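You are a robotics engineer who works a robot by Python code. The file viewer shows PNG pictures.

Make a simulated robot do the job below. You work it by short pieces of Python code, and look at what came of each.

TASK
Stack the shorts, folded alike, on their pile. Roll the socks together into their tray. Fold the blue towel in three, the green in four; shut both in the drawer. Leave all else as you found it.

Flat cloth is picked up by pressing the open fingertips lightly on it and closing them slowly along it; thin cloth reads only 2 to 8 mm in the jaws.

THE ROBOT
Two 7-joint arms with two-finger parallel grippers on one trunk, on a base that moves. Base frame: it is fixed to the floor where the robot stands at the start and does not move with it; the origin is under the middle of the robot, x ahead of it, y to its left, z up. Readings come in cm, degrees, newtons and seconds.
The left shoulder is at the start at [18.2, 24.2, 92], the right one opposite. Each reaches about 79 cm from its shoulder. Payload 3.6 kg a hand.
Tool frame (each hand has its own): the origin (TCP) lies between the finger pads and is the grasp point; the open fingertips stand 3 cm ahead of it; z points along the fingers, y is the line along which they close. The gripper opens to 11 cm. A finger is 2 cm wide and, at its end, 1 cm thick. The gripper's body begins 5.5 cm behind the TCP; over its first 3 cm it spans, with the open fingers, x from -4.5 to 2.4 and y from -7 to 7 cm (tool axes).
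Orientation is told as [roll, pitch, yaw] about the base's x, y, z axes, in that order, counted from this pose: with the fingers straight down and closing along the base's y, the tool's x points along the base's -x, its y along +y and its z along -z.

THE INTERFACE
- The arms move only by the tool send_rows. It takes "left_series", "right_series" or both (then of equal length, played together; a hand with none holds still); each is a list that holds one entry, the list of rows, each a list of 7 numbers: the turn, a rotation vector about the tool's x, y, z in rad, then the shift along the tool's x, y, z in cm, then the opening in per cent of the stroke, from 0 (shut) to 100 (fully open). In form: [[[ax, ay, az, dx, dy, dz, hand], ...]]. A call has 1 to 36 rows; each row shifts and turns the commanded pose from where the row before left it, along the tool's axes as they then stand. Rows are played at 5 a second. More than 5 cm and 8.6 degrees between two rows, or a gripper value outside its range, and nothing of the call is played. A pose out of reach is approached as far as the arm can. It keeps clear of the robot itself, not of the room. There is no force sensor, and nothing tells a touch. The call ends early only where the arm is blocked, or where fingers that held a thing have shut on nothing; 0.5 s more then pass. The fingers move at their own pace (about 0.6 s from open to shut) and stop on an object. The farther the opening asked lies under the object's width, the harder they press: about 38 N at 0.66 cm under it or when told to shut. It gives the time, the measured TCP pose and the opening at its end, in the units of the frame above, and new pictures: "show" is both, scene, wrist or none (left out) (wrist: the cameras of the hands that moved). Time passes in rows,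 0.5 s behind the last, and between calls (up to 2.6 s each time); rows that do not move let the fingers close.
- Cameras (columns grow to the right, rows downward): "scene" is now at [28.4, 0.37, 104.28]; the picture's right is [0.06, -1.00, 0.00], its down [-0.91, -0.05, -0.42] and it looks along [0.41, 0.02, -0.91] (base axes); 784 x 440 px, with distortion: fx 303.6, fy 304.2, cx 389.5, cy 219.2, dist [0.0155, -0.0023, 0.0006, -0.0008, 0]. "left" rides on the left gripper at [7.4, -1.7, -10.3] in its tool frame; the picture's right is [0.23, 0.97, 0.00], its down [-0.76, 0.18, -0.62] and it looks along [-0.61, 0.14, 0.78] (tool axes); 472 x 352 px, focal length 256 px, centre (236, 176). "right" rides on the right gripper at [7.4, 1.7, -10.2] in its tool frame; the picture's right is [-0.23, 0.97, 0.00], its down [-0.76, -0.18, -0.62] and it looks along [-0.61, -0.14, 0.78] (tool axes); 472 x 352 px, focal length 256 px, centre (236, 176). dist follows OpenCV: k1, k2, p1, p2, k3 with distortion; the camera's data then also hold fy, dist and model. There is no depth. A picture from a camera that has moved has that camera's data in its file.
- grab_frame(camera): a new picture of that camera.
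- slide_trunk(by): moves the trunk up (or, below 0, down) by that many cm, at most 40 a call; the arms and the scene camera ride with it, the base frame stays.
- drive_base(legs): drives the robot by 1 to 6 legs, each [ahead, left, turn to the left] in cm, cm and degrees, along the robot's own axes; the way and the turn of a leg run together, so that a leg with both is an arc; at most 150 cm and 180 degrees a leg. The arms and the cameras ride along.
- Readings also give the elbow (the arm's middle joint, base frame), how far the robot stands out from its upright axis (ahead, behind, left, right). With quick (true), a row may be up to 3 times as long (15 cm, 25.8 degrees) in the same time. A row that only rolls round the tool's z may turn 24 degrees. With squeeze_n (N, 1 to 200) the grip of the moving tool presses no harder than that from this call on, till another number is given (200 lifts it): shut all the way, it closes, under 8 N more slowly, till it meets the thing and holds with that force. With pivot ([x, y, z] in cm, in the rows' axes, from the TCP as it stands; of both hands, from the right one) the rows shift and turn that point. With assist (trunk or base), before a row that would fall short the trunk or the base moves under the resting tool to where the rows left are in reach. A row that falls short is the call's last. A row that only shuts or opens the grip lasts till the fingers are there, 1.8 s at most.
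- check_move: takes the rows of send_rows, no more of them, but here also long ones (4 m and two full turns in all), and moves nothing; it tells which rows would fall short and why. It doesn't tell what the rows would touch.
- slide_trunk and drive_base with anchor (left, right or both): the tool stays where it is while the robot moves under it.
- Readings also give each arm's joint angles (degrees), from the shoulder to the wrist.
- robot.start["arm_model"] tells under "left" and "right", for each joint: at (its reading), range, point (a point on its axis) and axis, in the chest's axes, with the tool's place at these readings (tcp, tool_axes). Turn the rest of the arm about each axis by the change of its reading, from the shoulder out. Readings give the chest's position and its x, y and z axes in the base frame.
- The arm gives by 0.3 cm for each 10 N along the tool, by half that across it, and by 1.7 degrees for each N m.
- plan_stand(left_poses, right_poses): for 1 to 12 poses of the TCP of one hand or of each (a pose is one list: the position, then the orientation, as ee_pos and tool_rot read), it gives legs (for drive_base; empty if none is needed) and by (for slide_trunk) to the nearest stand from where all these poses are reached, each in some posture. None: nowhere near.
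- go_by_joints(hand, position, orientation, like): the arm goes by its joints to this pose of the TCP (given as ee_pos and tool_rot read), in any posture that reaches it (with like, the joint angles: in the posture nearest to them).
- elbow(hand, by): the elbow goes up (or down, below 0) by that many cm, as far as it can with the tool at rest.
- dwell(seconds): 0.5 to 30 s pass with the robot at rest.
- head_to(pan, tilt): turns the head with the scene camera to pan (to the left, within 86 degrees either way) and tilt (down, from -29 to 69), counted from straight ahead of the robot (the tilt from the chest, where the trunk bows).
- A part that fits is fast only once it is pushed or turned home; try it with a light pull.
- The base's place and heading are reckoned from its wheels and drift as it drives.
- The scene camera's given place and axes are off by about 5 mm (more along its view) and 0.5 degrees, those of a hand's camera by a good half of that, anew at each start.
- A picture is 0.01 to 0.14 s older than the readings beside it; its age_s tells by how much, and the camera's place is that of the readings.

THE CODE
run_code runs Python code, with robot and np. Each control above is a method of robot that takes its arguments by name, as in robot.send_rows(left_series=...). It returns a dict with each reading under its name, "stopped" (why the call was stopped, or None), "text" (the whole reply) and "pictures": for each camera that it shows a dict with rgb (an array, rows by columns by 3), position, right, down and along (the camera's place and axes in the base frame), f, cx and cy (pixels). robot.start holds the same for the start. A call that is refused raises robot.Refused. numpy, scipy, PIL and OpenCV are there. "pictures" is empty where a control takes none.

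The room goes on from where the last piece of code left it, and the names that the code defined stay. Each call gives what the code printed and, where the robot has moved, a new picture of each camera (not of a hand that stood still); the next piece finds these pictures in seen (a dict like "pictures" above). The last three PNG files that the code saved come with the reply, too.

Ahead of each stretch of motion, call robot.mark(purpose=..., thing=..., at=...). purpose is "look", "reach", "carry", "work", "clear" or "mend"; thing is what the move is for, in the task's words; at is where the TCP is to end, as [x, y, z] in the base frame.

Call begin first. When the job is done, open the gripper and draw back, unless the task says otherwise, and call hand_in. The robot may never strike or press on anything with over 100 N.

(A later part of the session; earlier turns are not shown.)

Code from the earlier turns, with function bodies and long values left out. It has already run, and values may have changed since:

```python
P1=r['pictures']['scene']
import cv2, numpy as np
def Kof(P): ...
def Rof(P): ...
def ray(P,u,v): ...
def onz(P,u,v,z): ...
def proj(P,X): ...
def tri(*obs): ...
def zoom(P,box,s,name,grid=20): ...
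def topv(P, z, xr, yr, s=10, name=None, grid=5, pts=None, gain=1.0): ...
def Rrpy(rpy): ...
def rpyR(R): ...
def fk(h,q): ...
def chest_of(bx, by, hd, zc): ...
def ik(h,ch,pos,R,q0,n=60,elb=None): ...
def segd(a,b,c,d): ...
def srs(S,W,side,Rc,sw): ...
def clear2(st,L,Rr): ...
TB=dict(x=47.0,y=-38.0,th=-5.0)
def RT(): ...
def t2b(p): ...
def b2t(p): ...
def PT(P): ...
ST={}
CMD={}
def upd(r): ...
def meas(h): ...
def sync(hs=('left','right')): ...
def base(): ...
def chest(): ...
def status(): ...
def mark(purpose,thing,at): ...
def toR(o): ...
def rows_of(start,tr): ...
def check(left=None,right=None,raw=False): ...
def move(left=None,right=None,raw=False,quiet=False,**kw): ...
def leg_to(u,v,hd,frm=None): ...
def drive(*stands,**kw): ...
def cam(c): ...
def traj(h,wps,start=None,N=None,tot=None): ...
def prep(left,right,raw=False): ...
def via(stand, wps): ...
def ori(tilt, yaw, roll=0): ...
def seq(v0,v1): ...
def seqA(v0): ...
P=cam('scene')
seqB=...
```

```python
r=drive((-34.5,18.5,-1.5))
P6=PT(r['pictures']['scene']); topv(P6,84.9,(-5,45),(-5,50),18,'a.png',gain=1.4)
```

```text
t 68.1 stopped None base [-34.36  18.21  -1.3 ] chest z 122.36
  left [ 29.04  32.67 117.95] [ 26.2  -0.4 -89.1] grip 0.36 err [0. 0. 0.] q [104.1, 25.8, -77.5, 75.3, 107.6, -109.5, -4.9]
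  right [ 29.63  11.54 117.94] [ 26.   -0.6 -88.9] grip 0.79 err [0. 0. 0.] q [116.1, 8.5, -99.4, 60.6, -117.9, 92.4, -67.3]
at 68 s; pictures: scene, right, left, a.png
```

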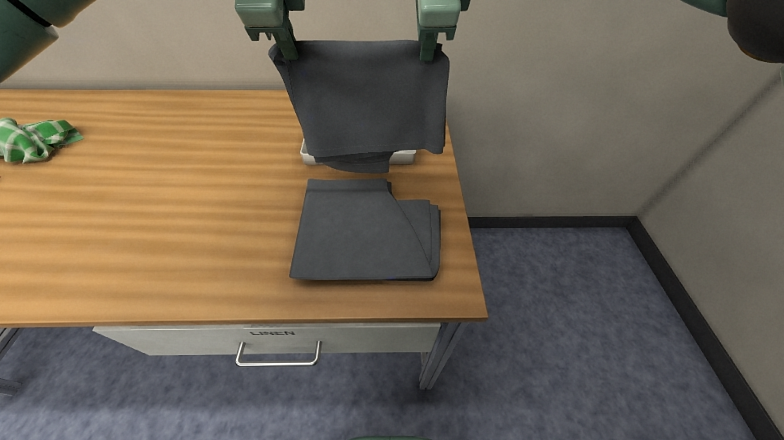

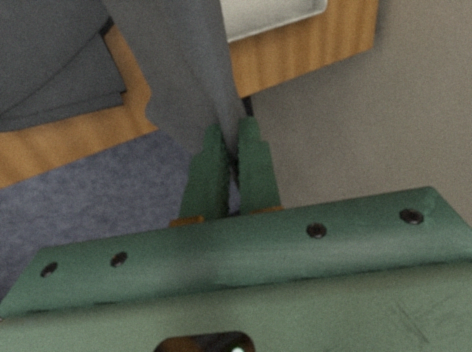

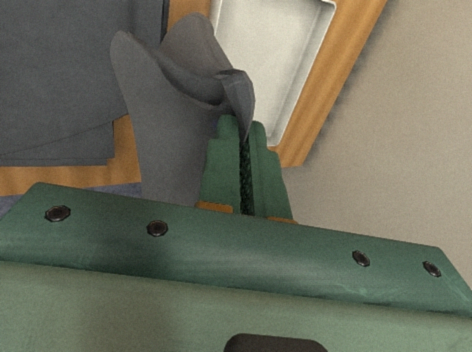

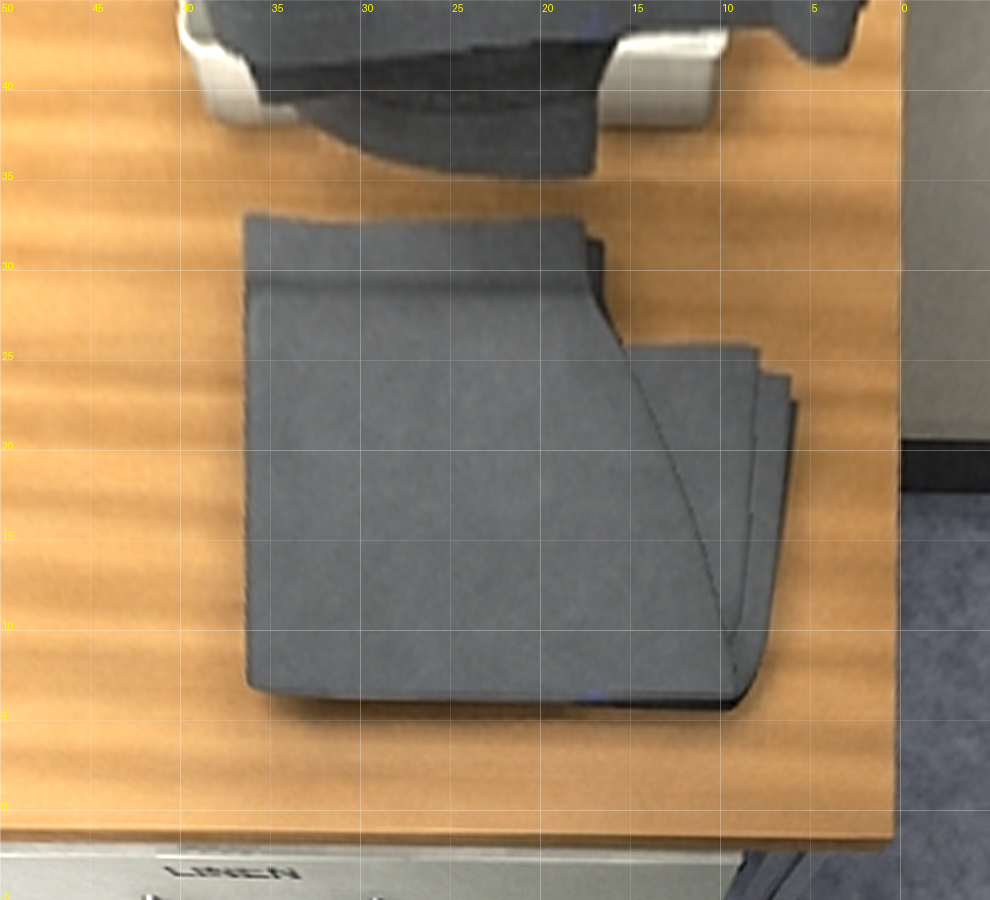

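```python
def lay(v,du):
    return [(3,[33+du,v,116],ori(30,-89.5)),(2,[29.5+du,v,112.9],ori(30,-89.5)),(7,[17.5+du,v,100.3],ori(32,-90)),(7,[7.4+du,v,89.6],ori(35,-90))]
r=check(left=lay(33.2,0),right=lay(12.0,0))
if 'every row' in r['text']:
    move(left=lay(33.2,0),right=lay(12.0,0))
    P=cam('scene'); topv(P,86,(-5,45),(-5,50),18,'a.png',gain=1.4)
```

```text
left rows 19 max step 2.78 max turn 1.3
right rows 19 max step 2.78 max turn 1.4
every row is in reach
t 74.9 stopped None base [-34.37  18.23  -1.3 ] chest z 122.26
  left [ 7.27 33.17 89.7 ] [ 35.2  -0.1 -89.9] grip 0.36 err [-0.13 -0.03  0.1 ] q [67.5, 44.8, -95.9, 129.8, 53.1, -101.6, 34.6]
  right [ 7.26 12.   89.77] [ 35.2   0.3 -90. ] grip 0.79 err [-0.14 -0.    0.17] q [104.5, 8.0, -132.6, 119.5, -163.8, 82.2, 17.5]
at 75 s; pictures: scene, right, left, a.png
```

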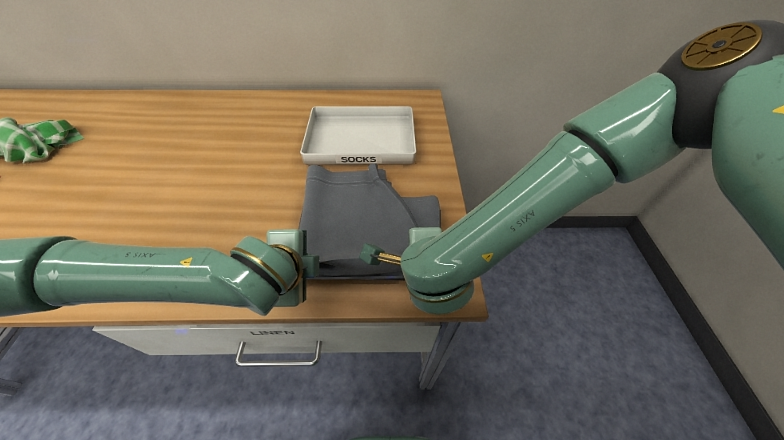

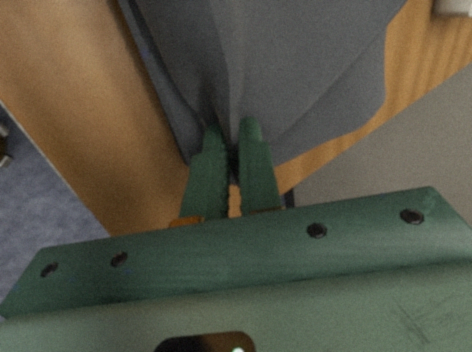

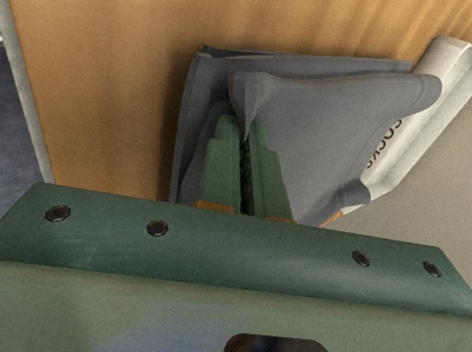

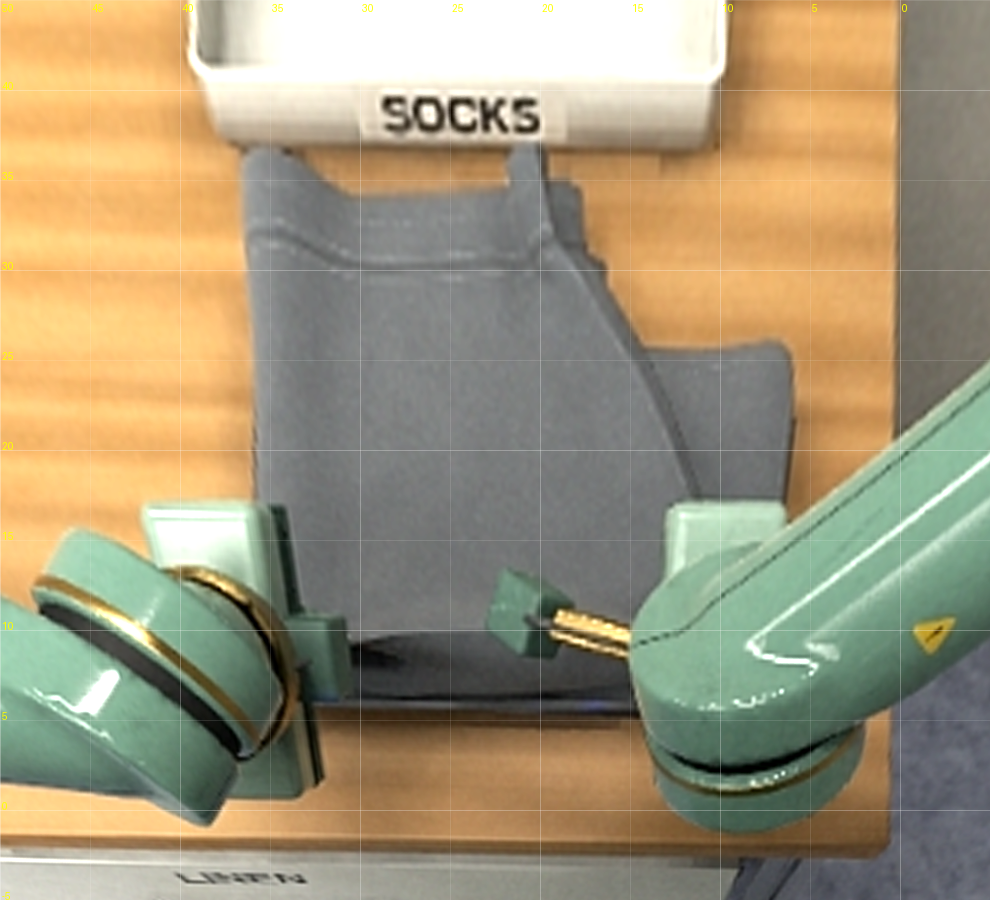

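```python
def rel(v): return [(2,[6.0,v,89.7],ori(33,-90)),(3,[5.6,v,90.3],ori(30,-90),28),(4,[4.0,v,95.5],ori(20,-90),35)]
r=check(left=rel(33.2),right=rel(12.0))
if 'every row' in r['text']:
    mark('clear','shorts',[4,33.2,95.5])
    move(left=rel(33.2),right=rel(12.0))
    P=cam('scene'); topv(P,86,(-5,45),(-5,50),18,'a.png',gain=1.4)
```

```text
left rows 9 max step 1.91 max turn 2.5
right rows 9 max step 1.91 max turn 2.5
every row is in reach
t 77.3 stopped None base [-34.36  18.22  -1.3 ] chest z 122.31
  left [ 3.89 33.24 95.51] [ 20.2  -0.1 -90. ] grip 3.85 err [-0.11  0.04  0.01] q [79.2, 46.2, -91.6, 135.7, 85.9, -108.4, 36.2]
  right [ 3.88 11.92 95.58] [ 20.2   0.2 -89.9] grip 3.89 err [-0.12 -0.08  0.08] q [111.5, 15.0, -122.0, 124.9, -137.4, 77.9, 3.7]
at 77 s; pictures: scene, right, left, a.png
```

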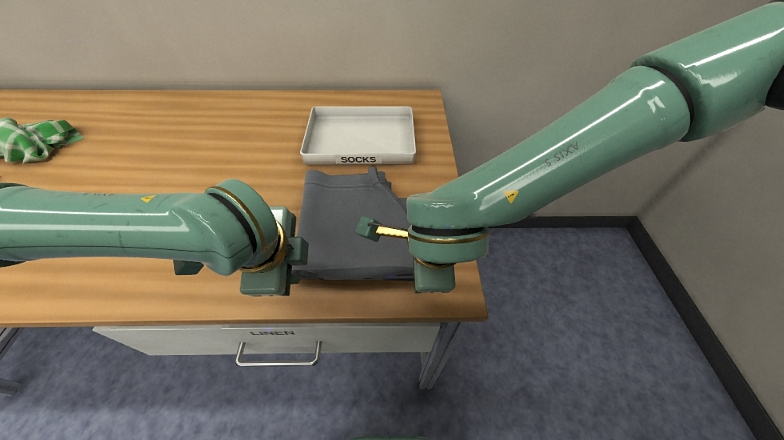

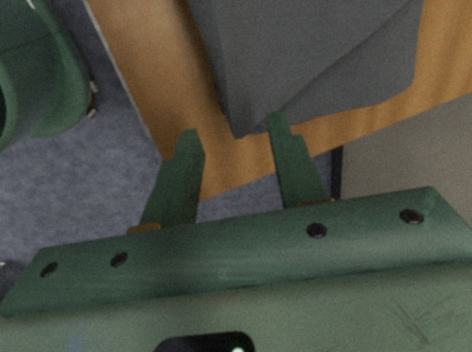

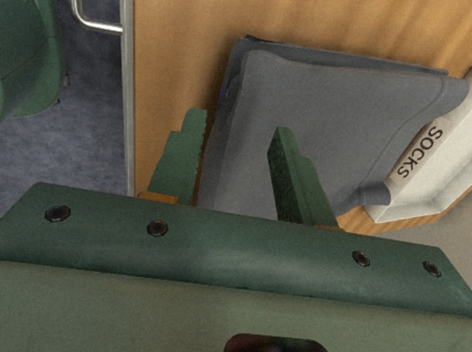

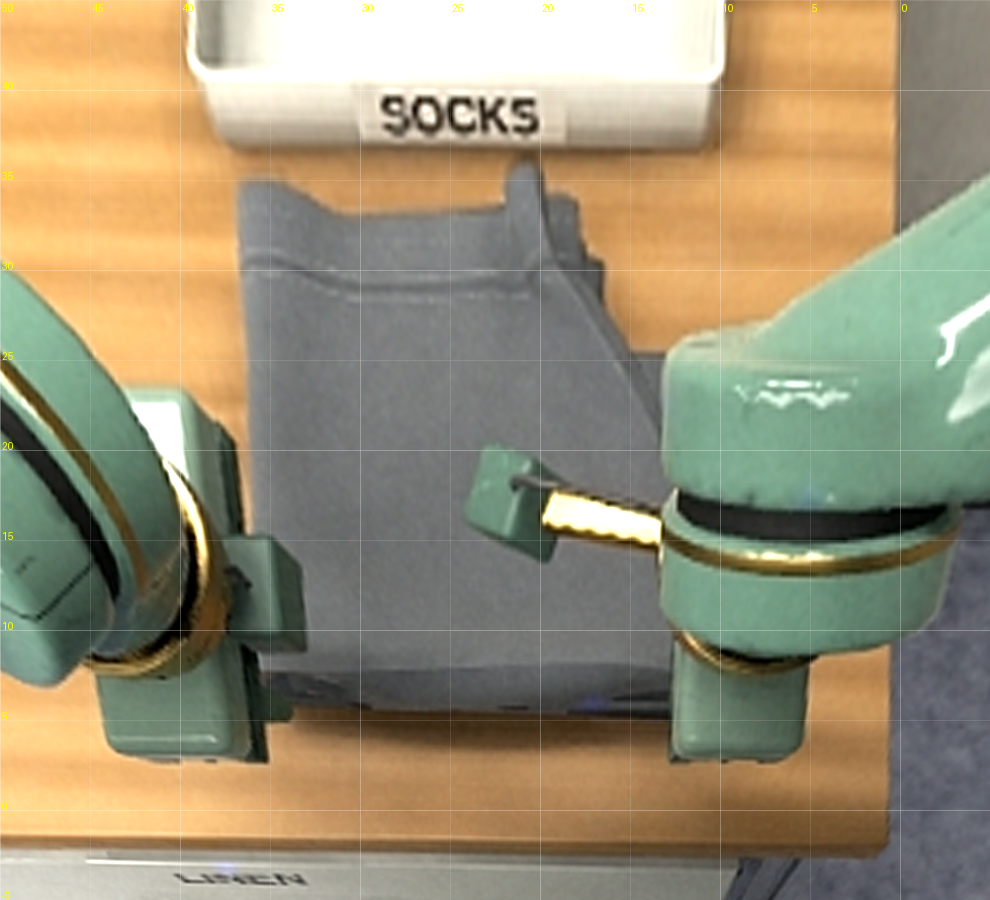

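```python
L=cam('left'); zoom(L,(200,20,472,240),5,'a.png'); zoom(P,(290,150,450,290),8,'b.png')
print(tri((L,388,196),(P,373,166)), tri((L,356,190),(P,358,175)))
```

```text
(array([33.98, 20.61, 87.95]), [0.10527377963256015, 0.10527377963257148]) (array([27.3 , 23.12, 89.17]), [1.670078560492526, 1.6700785604925406])
at 77 s; pictures: a.png, b.png
```

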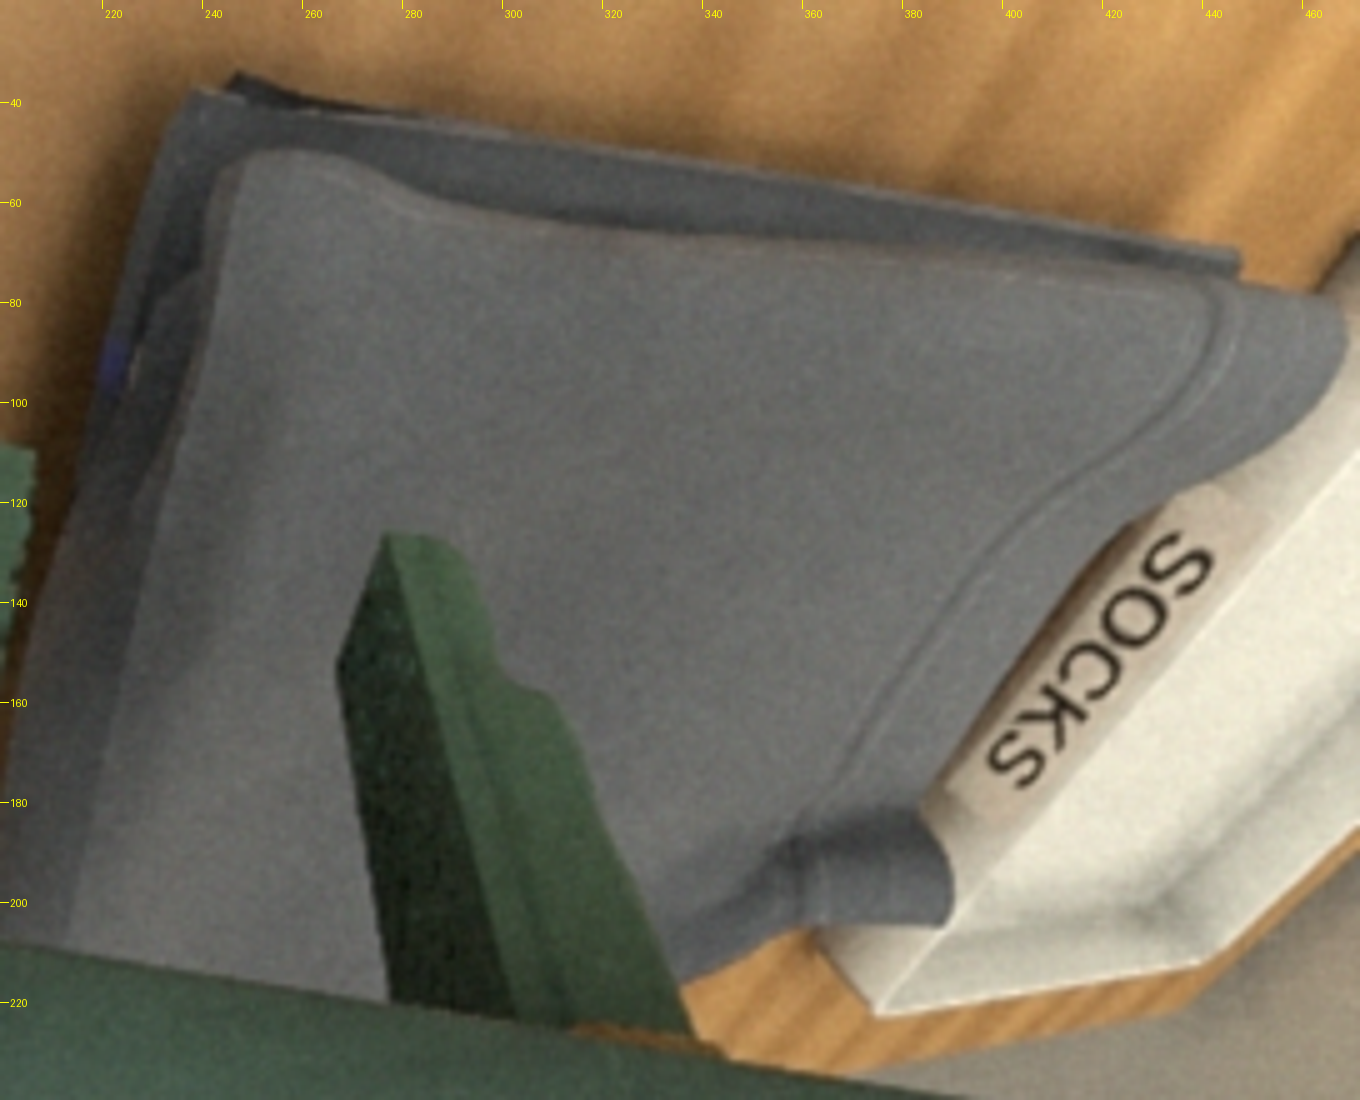

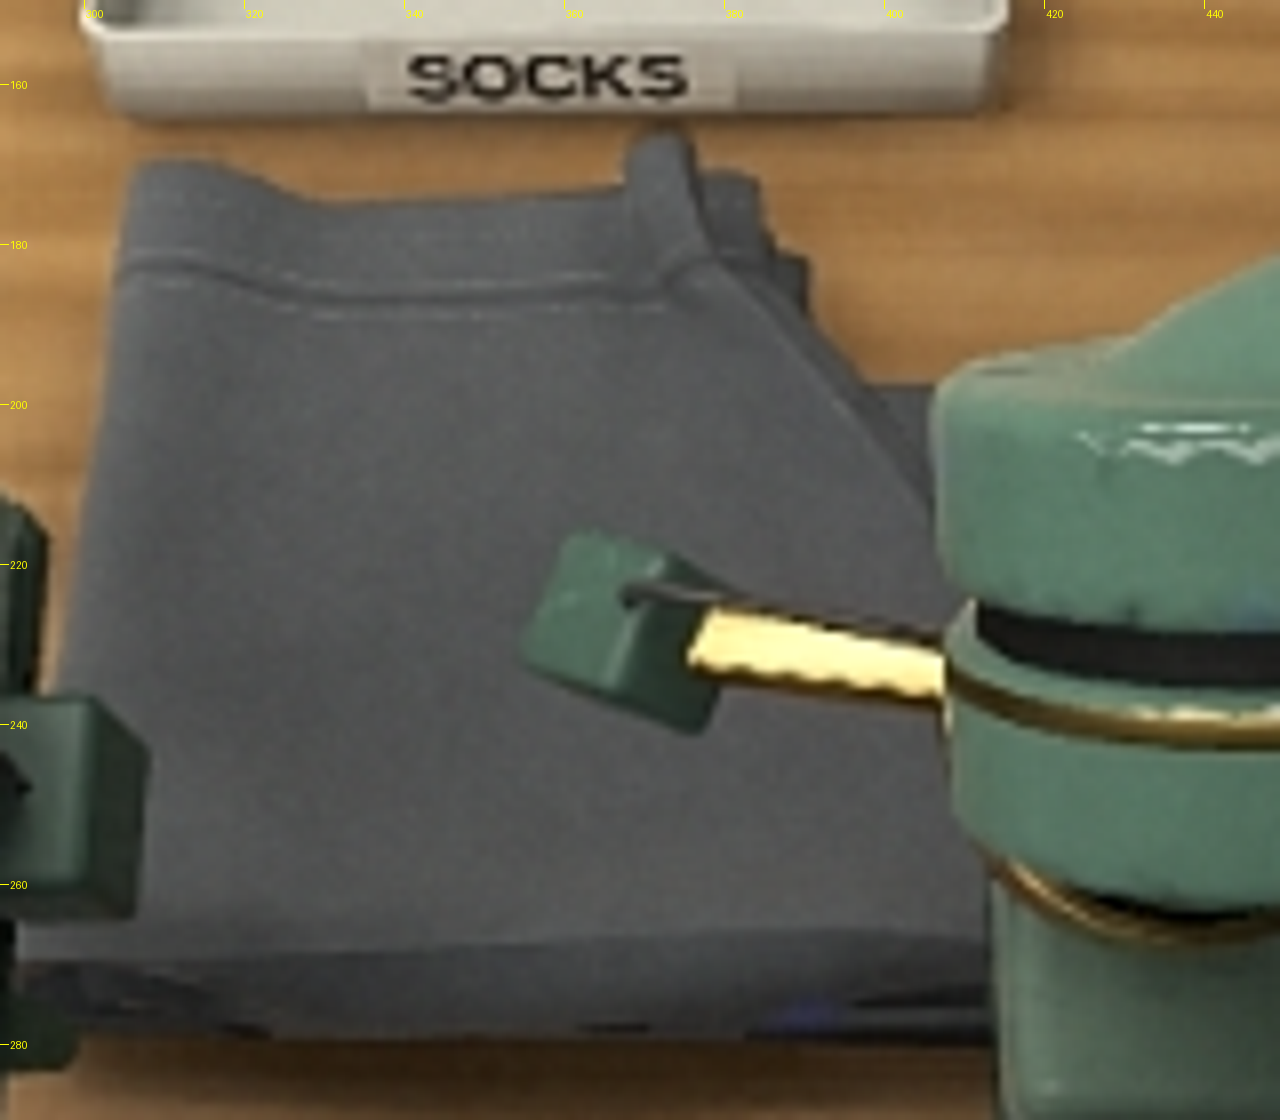

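```python
o=ori(32,-70,-15)
def tcp_for(tip,R): return np.array(tip,float)-3*R[:,2]
def lowest(R,w):
    # height of the TCP over the lowest fingertip corner
    return max(-(3*R[2,2]+sx*R[2,0]+sy*(w/2+1)*R[2,1]) for sx in(-1,1) for sy in(-1,1))
print(lowest(o,0),o)
def at_tip(u,v,z,R,w=0):
    p=tcp_for([u,v,0],R); p[2]=z+lowest(R,w); return p
stroke=[(7,at_tip(30.5,27,88.5,o),o,0),(2,at_tip(32,24.5,86.1,o)),(5,at_tip(32.3,16.5,86.1,o)),(2,at_tip(31,15,91,o))]
check(left=stroke)
for st in [(-21,133,0),(-23,135,0),(-21,136,-8)]:
    print(st)
    check(left=via(st,[(8,[6.5,131,95],[0,0,29],45),(2,[6.5,131,85.5]),(3,[7,140,90]),(3,[7.5,153,86])]),
          right=via(st,[(8,[33.5,120,95],ori(0,-90),45),(2,[33.5,120,85.5]),(3,[33,128,90]),(3,[32.5,138.5,86],ori(0,-90,12))]))
```

```text
3.2682046540654848 [[-0.29  0.8   0.53]
 [ 0.86  0.46 -0.22]
 [-0.42  0.39 -0.82]]
left rows 19 max step 4.66 max turn 3.9
every row is in reach
(-21, 133, 0)
left rows 29 max step 3.77 max turn 8.2
right rows 29 max step 3.77 max turn 2.2
left hand would fall short: row 8, 9, 10, 11, 12, 13, 14 (row 8: the arm would meet the robot's body; short by 1.1 cm and 6.0 degrees; another posture of the arm reaches the last pose; with assist the robot looks for a place from which the rows are in reach)
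(-23, 135, 0)
left rows 29 max step 3.77 max turn 8.2
right rows 29 max step 3.77 max turn 2.2
every row is in reach
(-21, 136, -8)
left rows 31 max step 3.57 max turn 8.2
right rows 31 max step 3.57 max turn 2.1
left hand would fall short: row 9, 10, 11, 12, 13, 15 (row 9: the arm would meet the robot's body; short by 1.2 cm and 8.0 degrees; another posture of the arm reaches the last pose; with assist the robot looks for a place from which the rows are in reach)
at 77 s; pictures: scene
```

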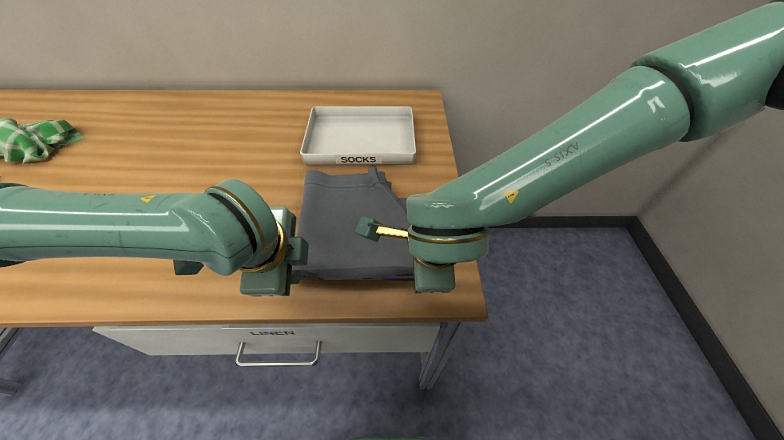

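```python
stroke=[(7,at_tip(30.5,27,88.5,o),o,0),(2,at_tip(32,24.5,86.15,o)),(5,at_tip(32.3,16.5,86.05,o)),(3,at_tip(29,17,94,o))]
mark('work','shorts',stroke[2][1])
move(left=stroke)
P=cam('scene'); zoom(P,(270,130,470,300),7,'b.png')
```

```text
t 81.6 stopped None base [-34.36  18.22  -1.3 ] chest z 122.33
  left [27.31 17.67 97.29] [ 25.8 -24.7 -71.7] grip 0.0 err [-0.1   0.01  0.02] q [76.0, 13.7, -75.8, 78.1, 67.7, -79.9, 22.9]
  right [ 3.87 11.91 95.57] [ 20.2   0.3 -90. ] grip 3.89 err [-0.13 -0.09  0.07] q [111.4, 15.0, -122.1, 124.8, -137.5, 77.9, 3.8]
at 82 s; pictures: scene, left, b.png
```

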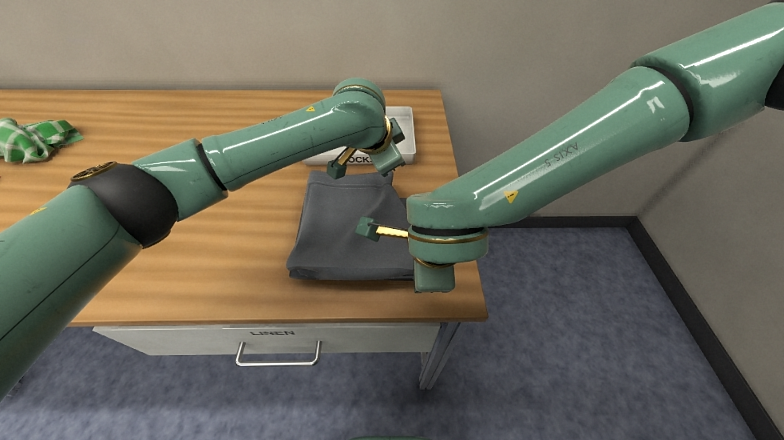

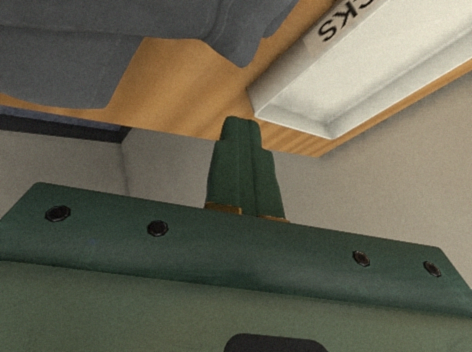

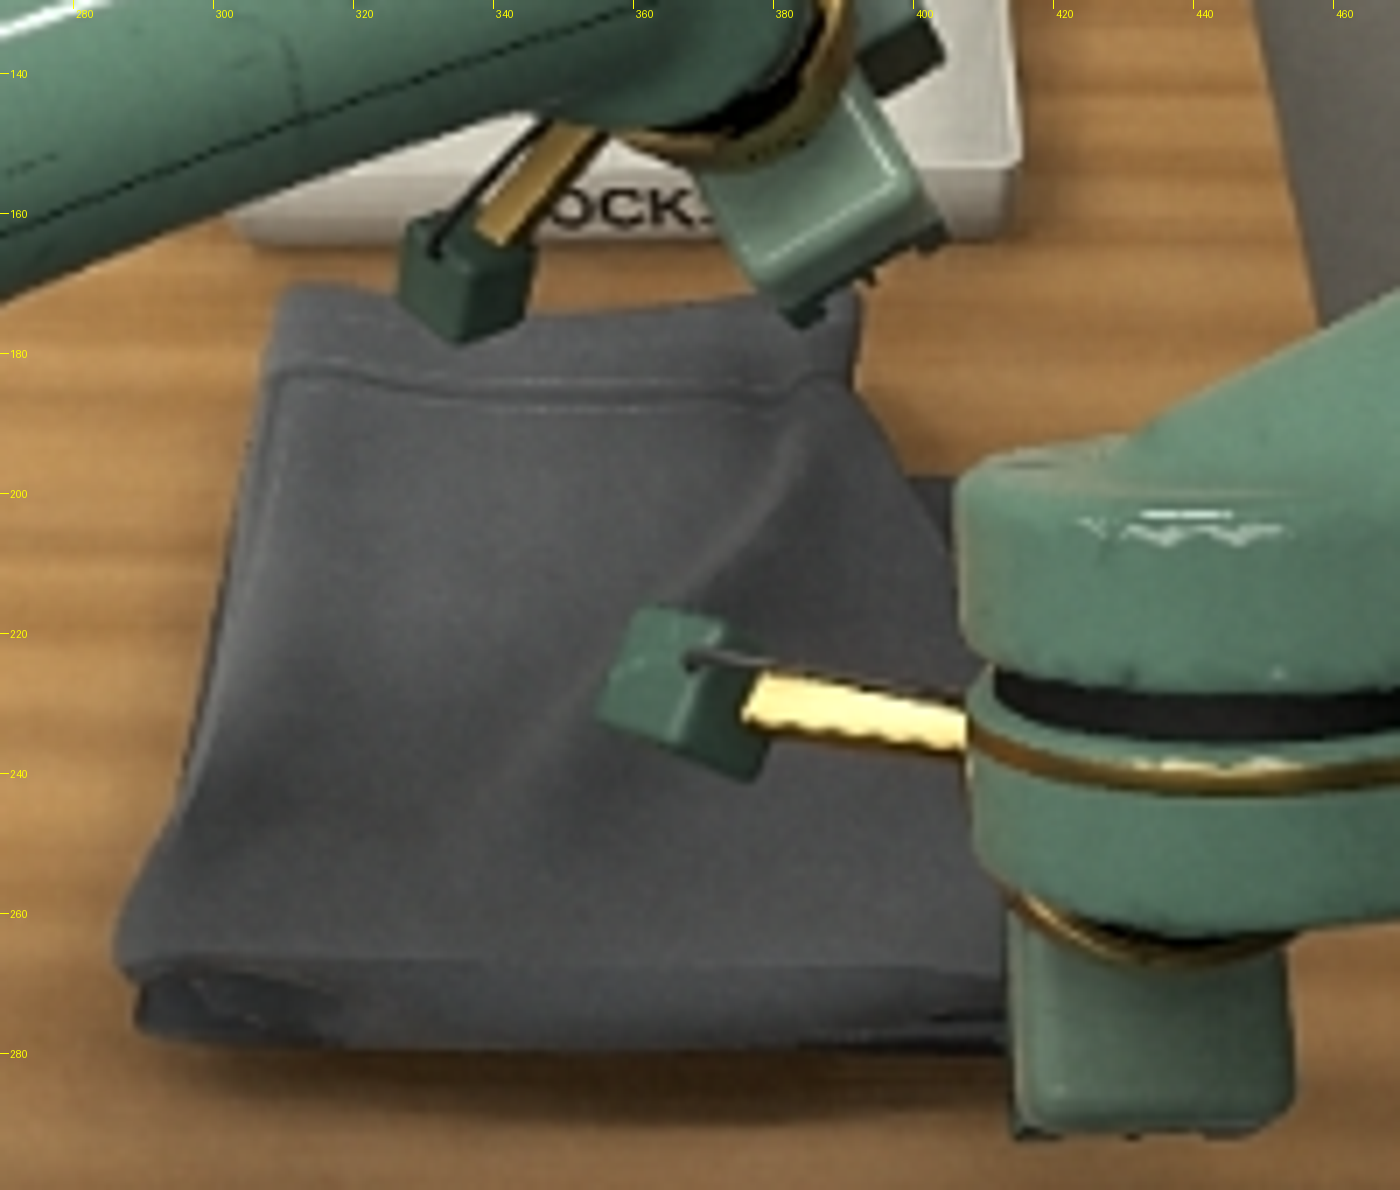

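```python
print([b2t(onz(P1,103,147,z)) for z in (82,90,95)], [b2t(onz(P1,171,101,z)) for z in (90,95,100)])
sk=(-23,135,0)
mark('reach','socks',[6.5,131,85.5])
move(left=via(sk,[(12,[11,146,98],[0,0,20],45)]),right=via(sk,[(12,[31,112,98],ori(0,-90),45)]))
Pp=cam('scene'); topv(Pp,86,(-5,45),(-5,50),14,'b.png',gain=1.4)
r=drive((-24,135,1))
P7=PT(r['pictures']['scene']); topv(P7,82.6,(-5,80),(95,180),12,'a.png',gain=1.2)
```

```text
[array([ -0.34, 183.21,  82.  ]), array([ -5.41, 162.88,  90.  ]), array([ -8.59, 150.17,  95.  ])] [array([ 28.75, 181.49,  90.  ]), array([ 22.08, 166.88,  95.  ]), array([ 15.42, 152.27, 100.  ])]
t 84.5 stopped None base [-34.36  18.22  -1.3 ] chest z 122.36
  left [-0.2  28.39 98.04] [ 0.  -0.1 18.8] grip 5.0 err [-0.08 -0.06  0.04] q [84.3, 35.7, -87.9, 128.8, 115.9, -112.8, 149.7]
  right [19.04 -5.99 98.03] [ -0.1  -0.1 -91.1] grip 4.79 err [-0.06  0.    0.03] q [112.5, 33.4, -124.9, 84.9, -95.3, 78.2, -68.3]
t 91.1 stopped None base [-22.71 140.64  -0.7 ] chest z 122.4
  left [ 11.31 151.37  98.05] [ 0.2  0.  19.5] grip 5.0 err [0. 0. 0.] q [84.4, 35.6, -87.9, 128.6, 116.1, -112.9, 149.5]
  right [ 31.04 117.23  98.04] [  0.   -0.1 -90.3] grip 4.79 err [0. 0. 0.] q [112.5, 33.4, -124.9, 85.0, -95.4, 78.1, -68.1]
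at 91 s; pictures: scene, right, left, b.png, a.png
```

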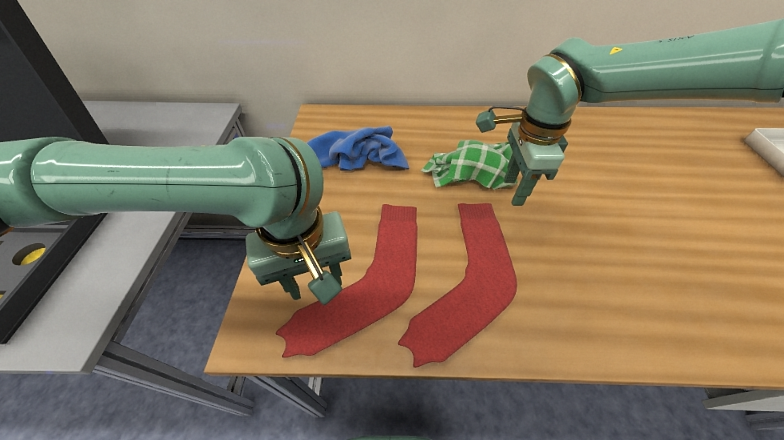

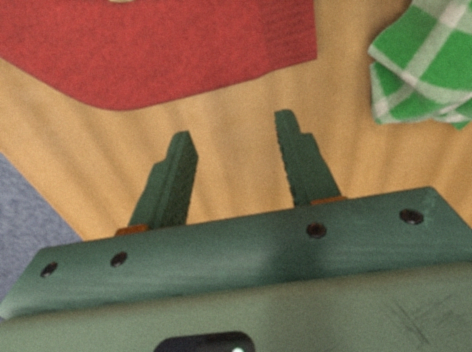

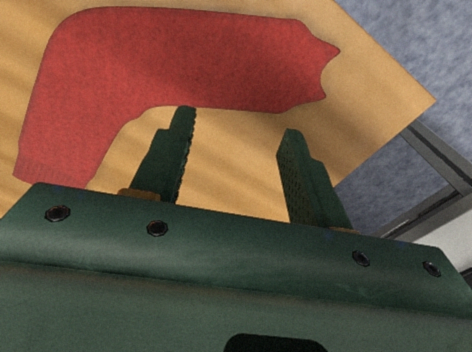

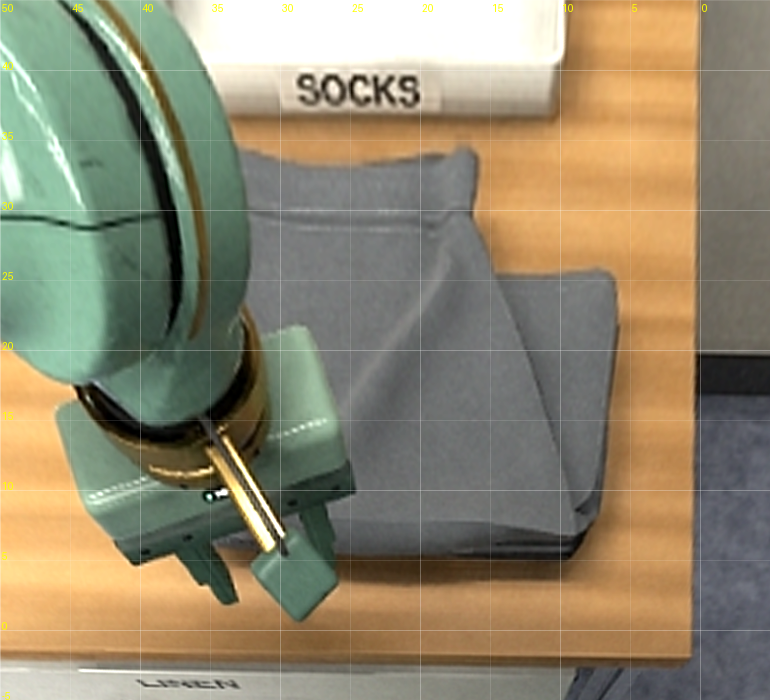

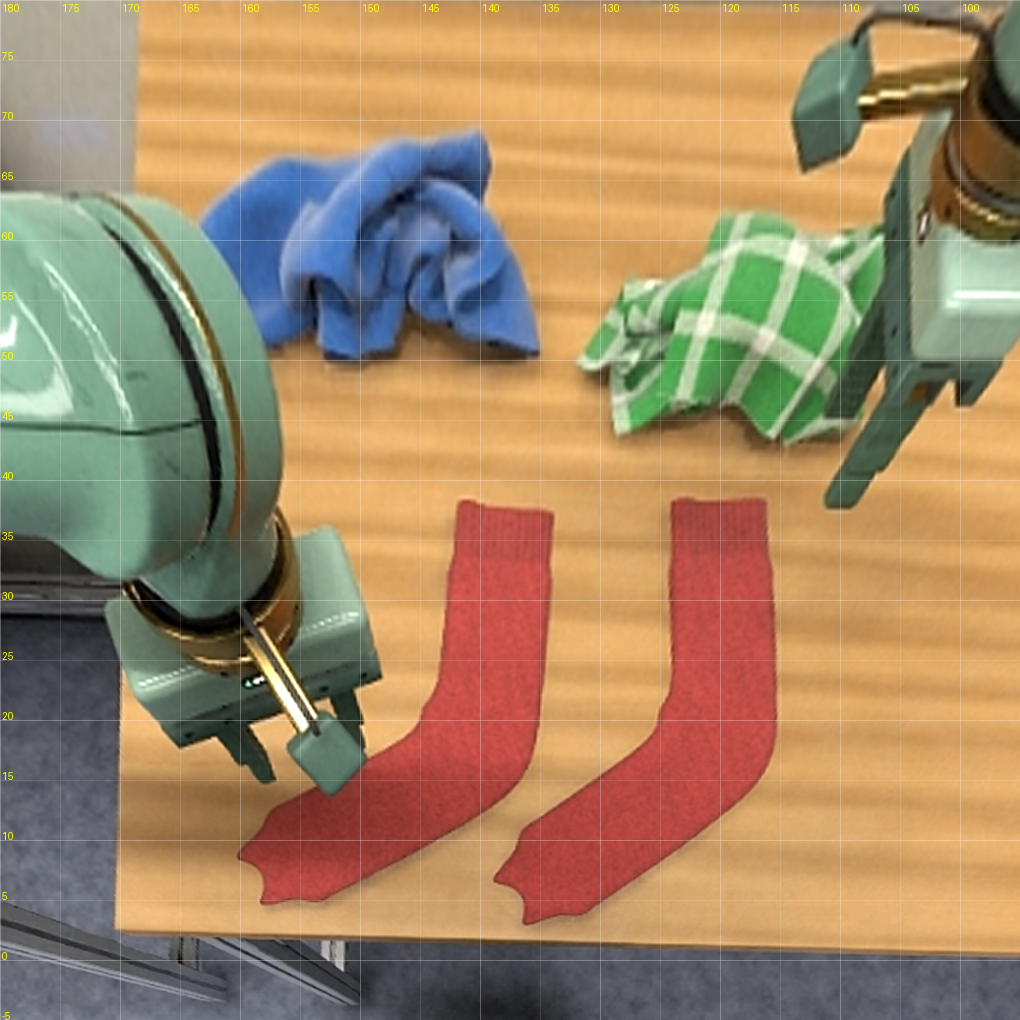

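```python
def refit(pa,pb,vland=None):
    # pa,pb: points now read on the front edge (pa the left one); vland=(point read, its true v)
    global CMD
    cb={h:(t2b(CMD[h][0]),RT()@CMD[h][1]) for h in CMD}
    A=t2b([pa[0],pa[1],0]); B=t2b([pb[0],pb[1],0]); d=(A-B)/np.linalg.norm(A-B)
    Lm,vt=(t2b([vland[0][0],vland[0][1],0]),vland[1]) if vland else (A,pa[1])
    o=A+d*(np.dot(Lm-A,d)-vt)
    TB.update(x=float(o[0]),y=float(o[1]),th=float(np.degrees(np.arctan2(d[1],d[0]))-90))
    for h in CMD: CMD[h]=(b2t(cb[h][0]),RT().T@cb[h][1])
    print(TB)
P1T=dict(P1); 
TB0=dict(x=47.0,y=-38.0,th=-5.0); P1T=PT(P1)
raw=r['pictures']['scene']
pa=onz(P7,205,371,82.2); pb=onz(P7,783,385.5,82.2); print(pa,pb)
refit(pa,pb,(pa,168.3))
P7=PT(raw); status(); print('elbow L',b2t(ST['left_elbow']))
print('case corner',tri((P1T,171,101),(P7,107,143)),tri((P1T,177,88),(P7,107,143)),'front',tri((P1T,83,130),(P7,2,343)),'table',tri((P1T,103,147),(P7,88,372)))
topv(P7,82.6,(-3,45),(105,170),20,'a.png',gain=1.2)
L=cam('left'); topv(L,82.6,(-3,45),(105,170),14,'b.png',gain=1.2)
R=cam('right'); topv(R,82.6,(-3,45),(105,170),14,'c.png',gain=1.2)
```

```text
[  2.78 170.42  82.2 ] [ 0.42 78.1  82.2 ]
{'x': 45.671680163274154, 'y': -35.69986788418461, 'th': -6.46632851677839}
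t 91.1 stopped None base [-24.73 137.87   0.77] chest z 122.4
  left [  9.01 149.48  98.05] [ 0.2   0.   20.97] grip 5.0 err [-0. -0. -0.] q [84.4, 35.6, -87.9, 128.6, 116.1, -112.9, 149.5]
  right [ 29.61 115.85  98.04] [  0.    -0.1  -88.83] grip 4.79 err [-0. -0. -0.] q [112.5, 33.4, -124.9, 85.0, -95.4, 78.1, -68.1]
elbow L [  6.88 178.31 116.5 ]
case corner (array([ 44.53, 207.72,  85.28]), [5.711190569673309, 5.711190569673295]) (array([ 49.2 , 210.67,  86.14]), [2.149114308646764, 2.149114308646729]) front (array([  3.35, 204.52,  82.22]), [0.6292928914231148, 0.6292928914231082]) table (array([  0.6 , 189.09,  79.77]), [0.5083501457707342, 0.5083501457707396])
at 91 s; pictures: a.png, b.png, c.png
```

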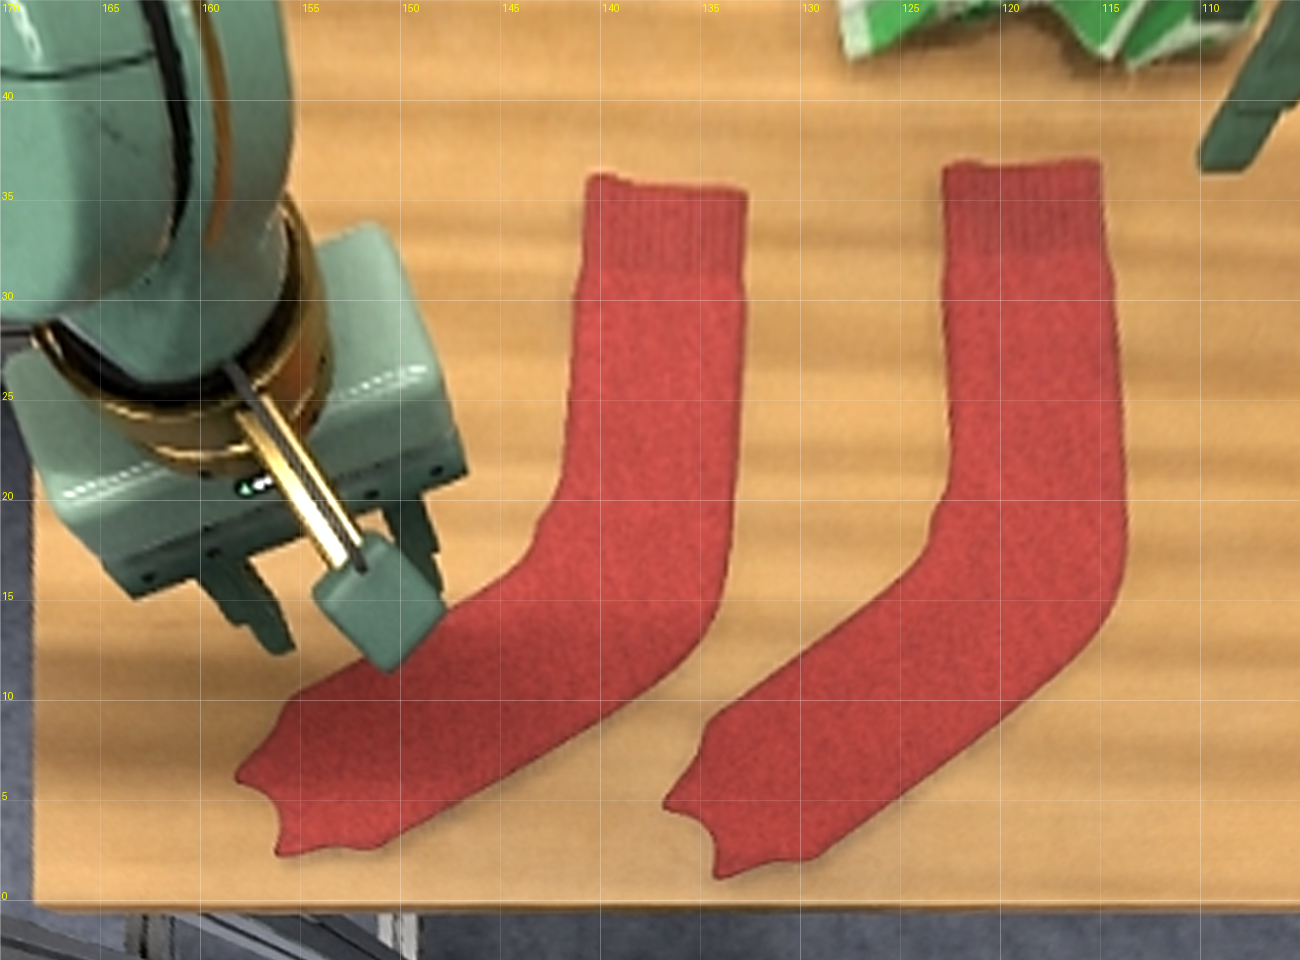

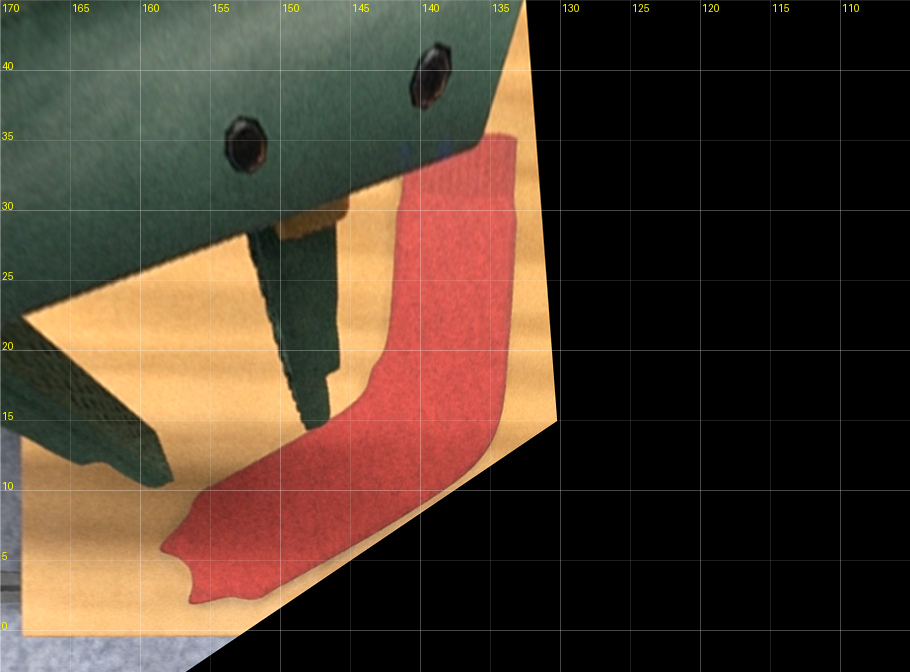

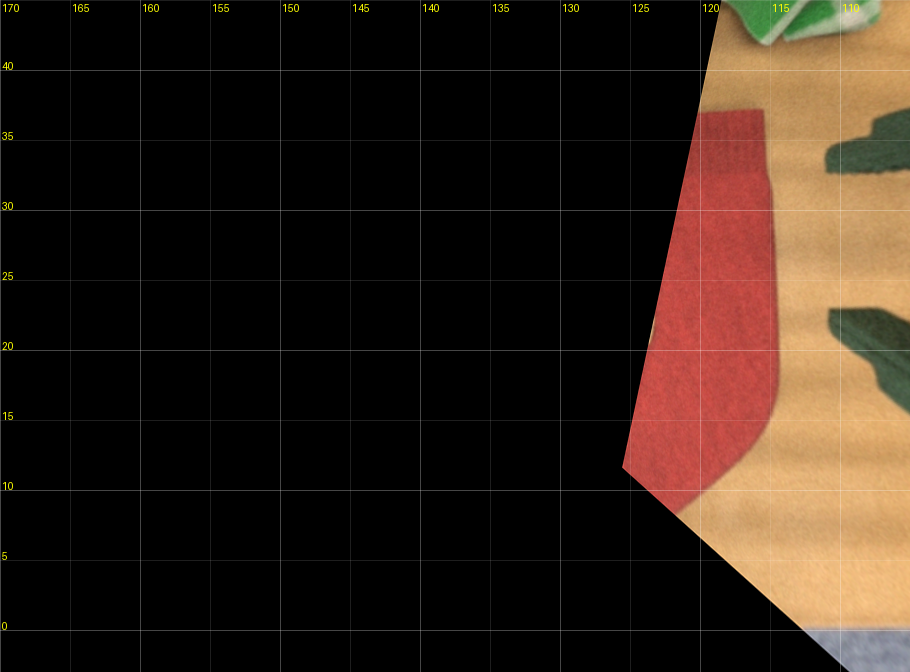

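```python
def ydir(yaw): return np.array([-np.sin(np.radians(yaw)),np.cos(np.radians(yaw)),0])
tA=np.array([6.3,131.4,85.25]); tA2=tA-1.8*ydir(36.5)
cA=np.array([32.9,119.2,85.35]); cA2=cA-np.array([1.8,0.08,0])
Lw=[(7,tA+[0.5,1,4],[0,0,36.5],37),(3,tA),(1,tA),(6,tA2,None,0)]
Rw=[(7,cA+[0,0,4],ori(0,-87.3),37),(3,cA),(1,cA),(6,cA2,None,0)]
tB=np.array([6.95,152.8,86.4])-1.8*ydir(29.8); cB=np.array([31.7,137.45,86.45])-np.array([1.8,-0.11,0])
Lc=[(4,tA2+[0.2,5,6],[0,0,35]),(5,tB+[0,-5,5],[0,0,31]),(4,tB,[0,0,29.8])]
Rc=[(4,cA2+[-0.3,4.5,6],ori(0,-89)),(5,cB+[0,-4.5,5],ori(0,-92)),(4,cB,ori(0,-93.6))]
r=check(left=Lw+Lc,right=Rw+Rc)
if 'every row' in r['text']:
    mark('reach','socks',tA); move(left=Lw,right=Rw)
```

```text
left rows 30 max step 3.97 max turn 2.2
right rows 30 max step 2.53 max turn 0.6
every row is in reach
t 95.8 stopped None base [-24.73 137.85   0.77] chest z 122.46
  left [  7.35 129.97  85.35] [-0.1   0.   36.27] grip 0.32 err [-0.02  0.02  0.1 ] q [69.7, -1.7, -97.5, 93.6, 95.0, -103.5, 165.7]
  right [ 31.37 119.16  85.94] [  0.6    0.2  -87.53] grip 0.54 err [0.27 0.04 0.59] q [94.9, 23.4, -123.4, 69.0, -96.7, 67.2, -67.0]
at 96 s; pictures: scene, right, left
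```

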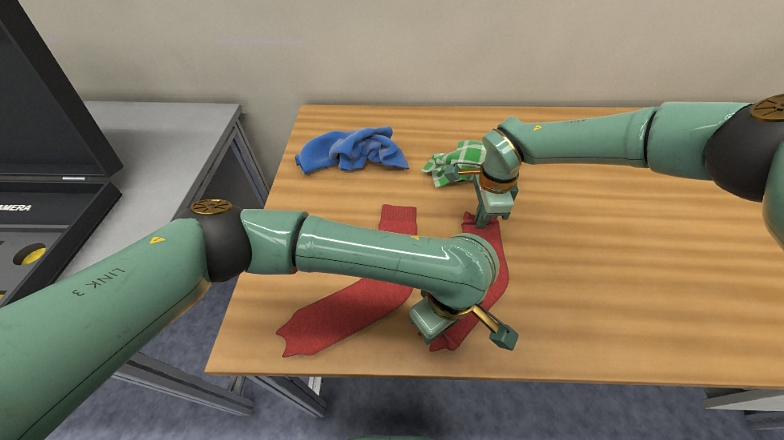

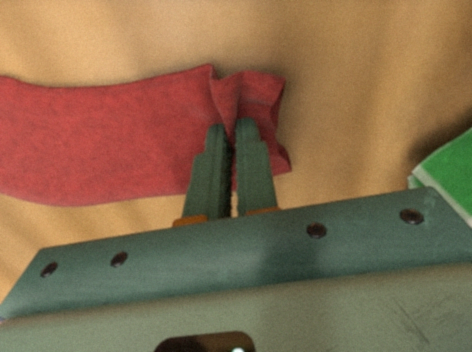

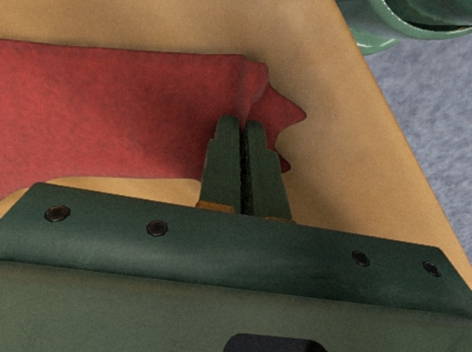

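```python
tB[2]=86.3; cB[2]=86.7
Lc=[(4,tA2+[0.2,5,6],[0,0,35]),(5,tB+[0,-5,5],[0,0,31]),(4,tB,[0,0,29.8])]
Rc=[(4,cA2+[-0.3,4.5,6],ori(0,-89)),(5,cB+[0,-4.5,5],ori(0,-92)),(4,cB,ori(0,-93.6))]
mark('carry','socks',tB); move(left=Lc,right=Rc)
P=cam('scene'); topv(P,83,(-3,45),(105,170),16,'a.png',gain=1.2)
```

```text
t 99.1 stopped None base [-24.73 137.85   0.77] chest z 122.36
  left [  7.83 151.27  86.27] [ 0.1   0.1  29.87] grip 0.29 err [-0.01  0.04 -0.03] q [68.4, 38.5, -94.2, 123.3, 91.1, -101.9, 147.5]
  right [ 29.81 137.51  86.7 ] [  0.     0.   -93.33] grip 0.32 err [-0.09 -0.05 -0.  ] q [91.8, -2.0, -120.0, 53.8, -96.4, 74.5, -52.7]
at 99 s; pictures: scene, right, left, a.png
```

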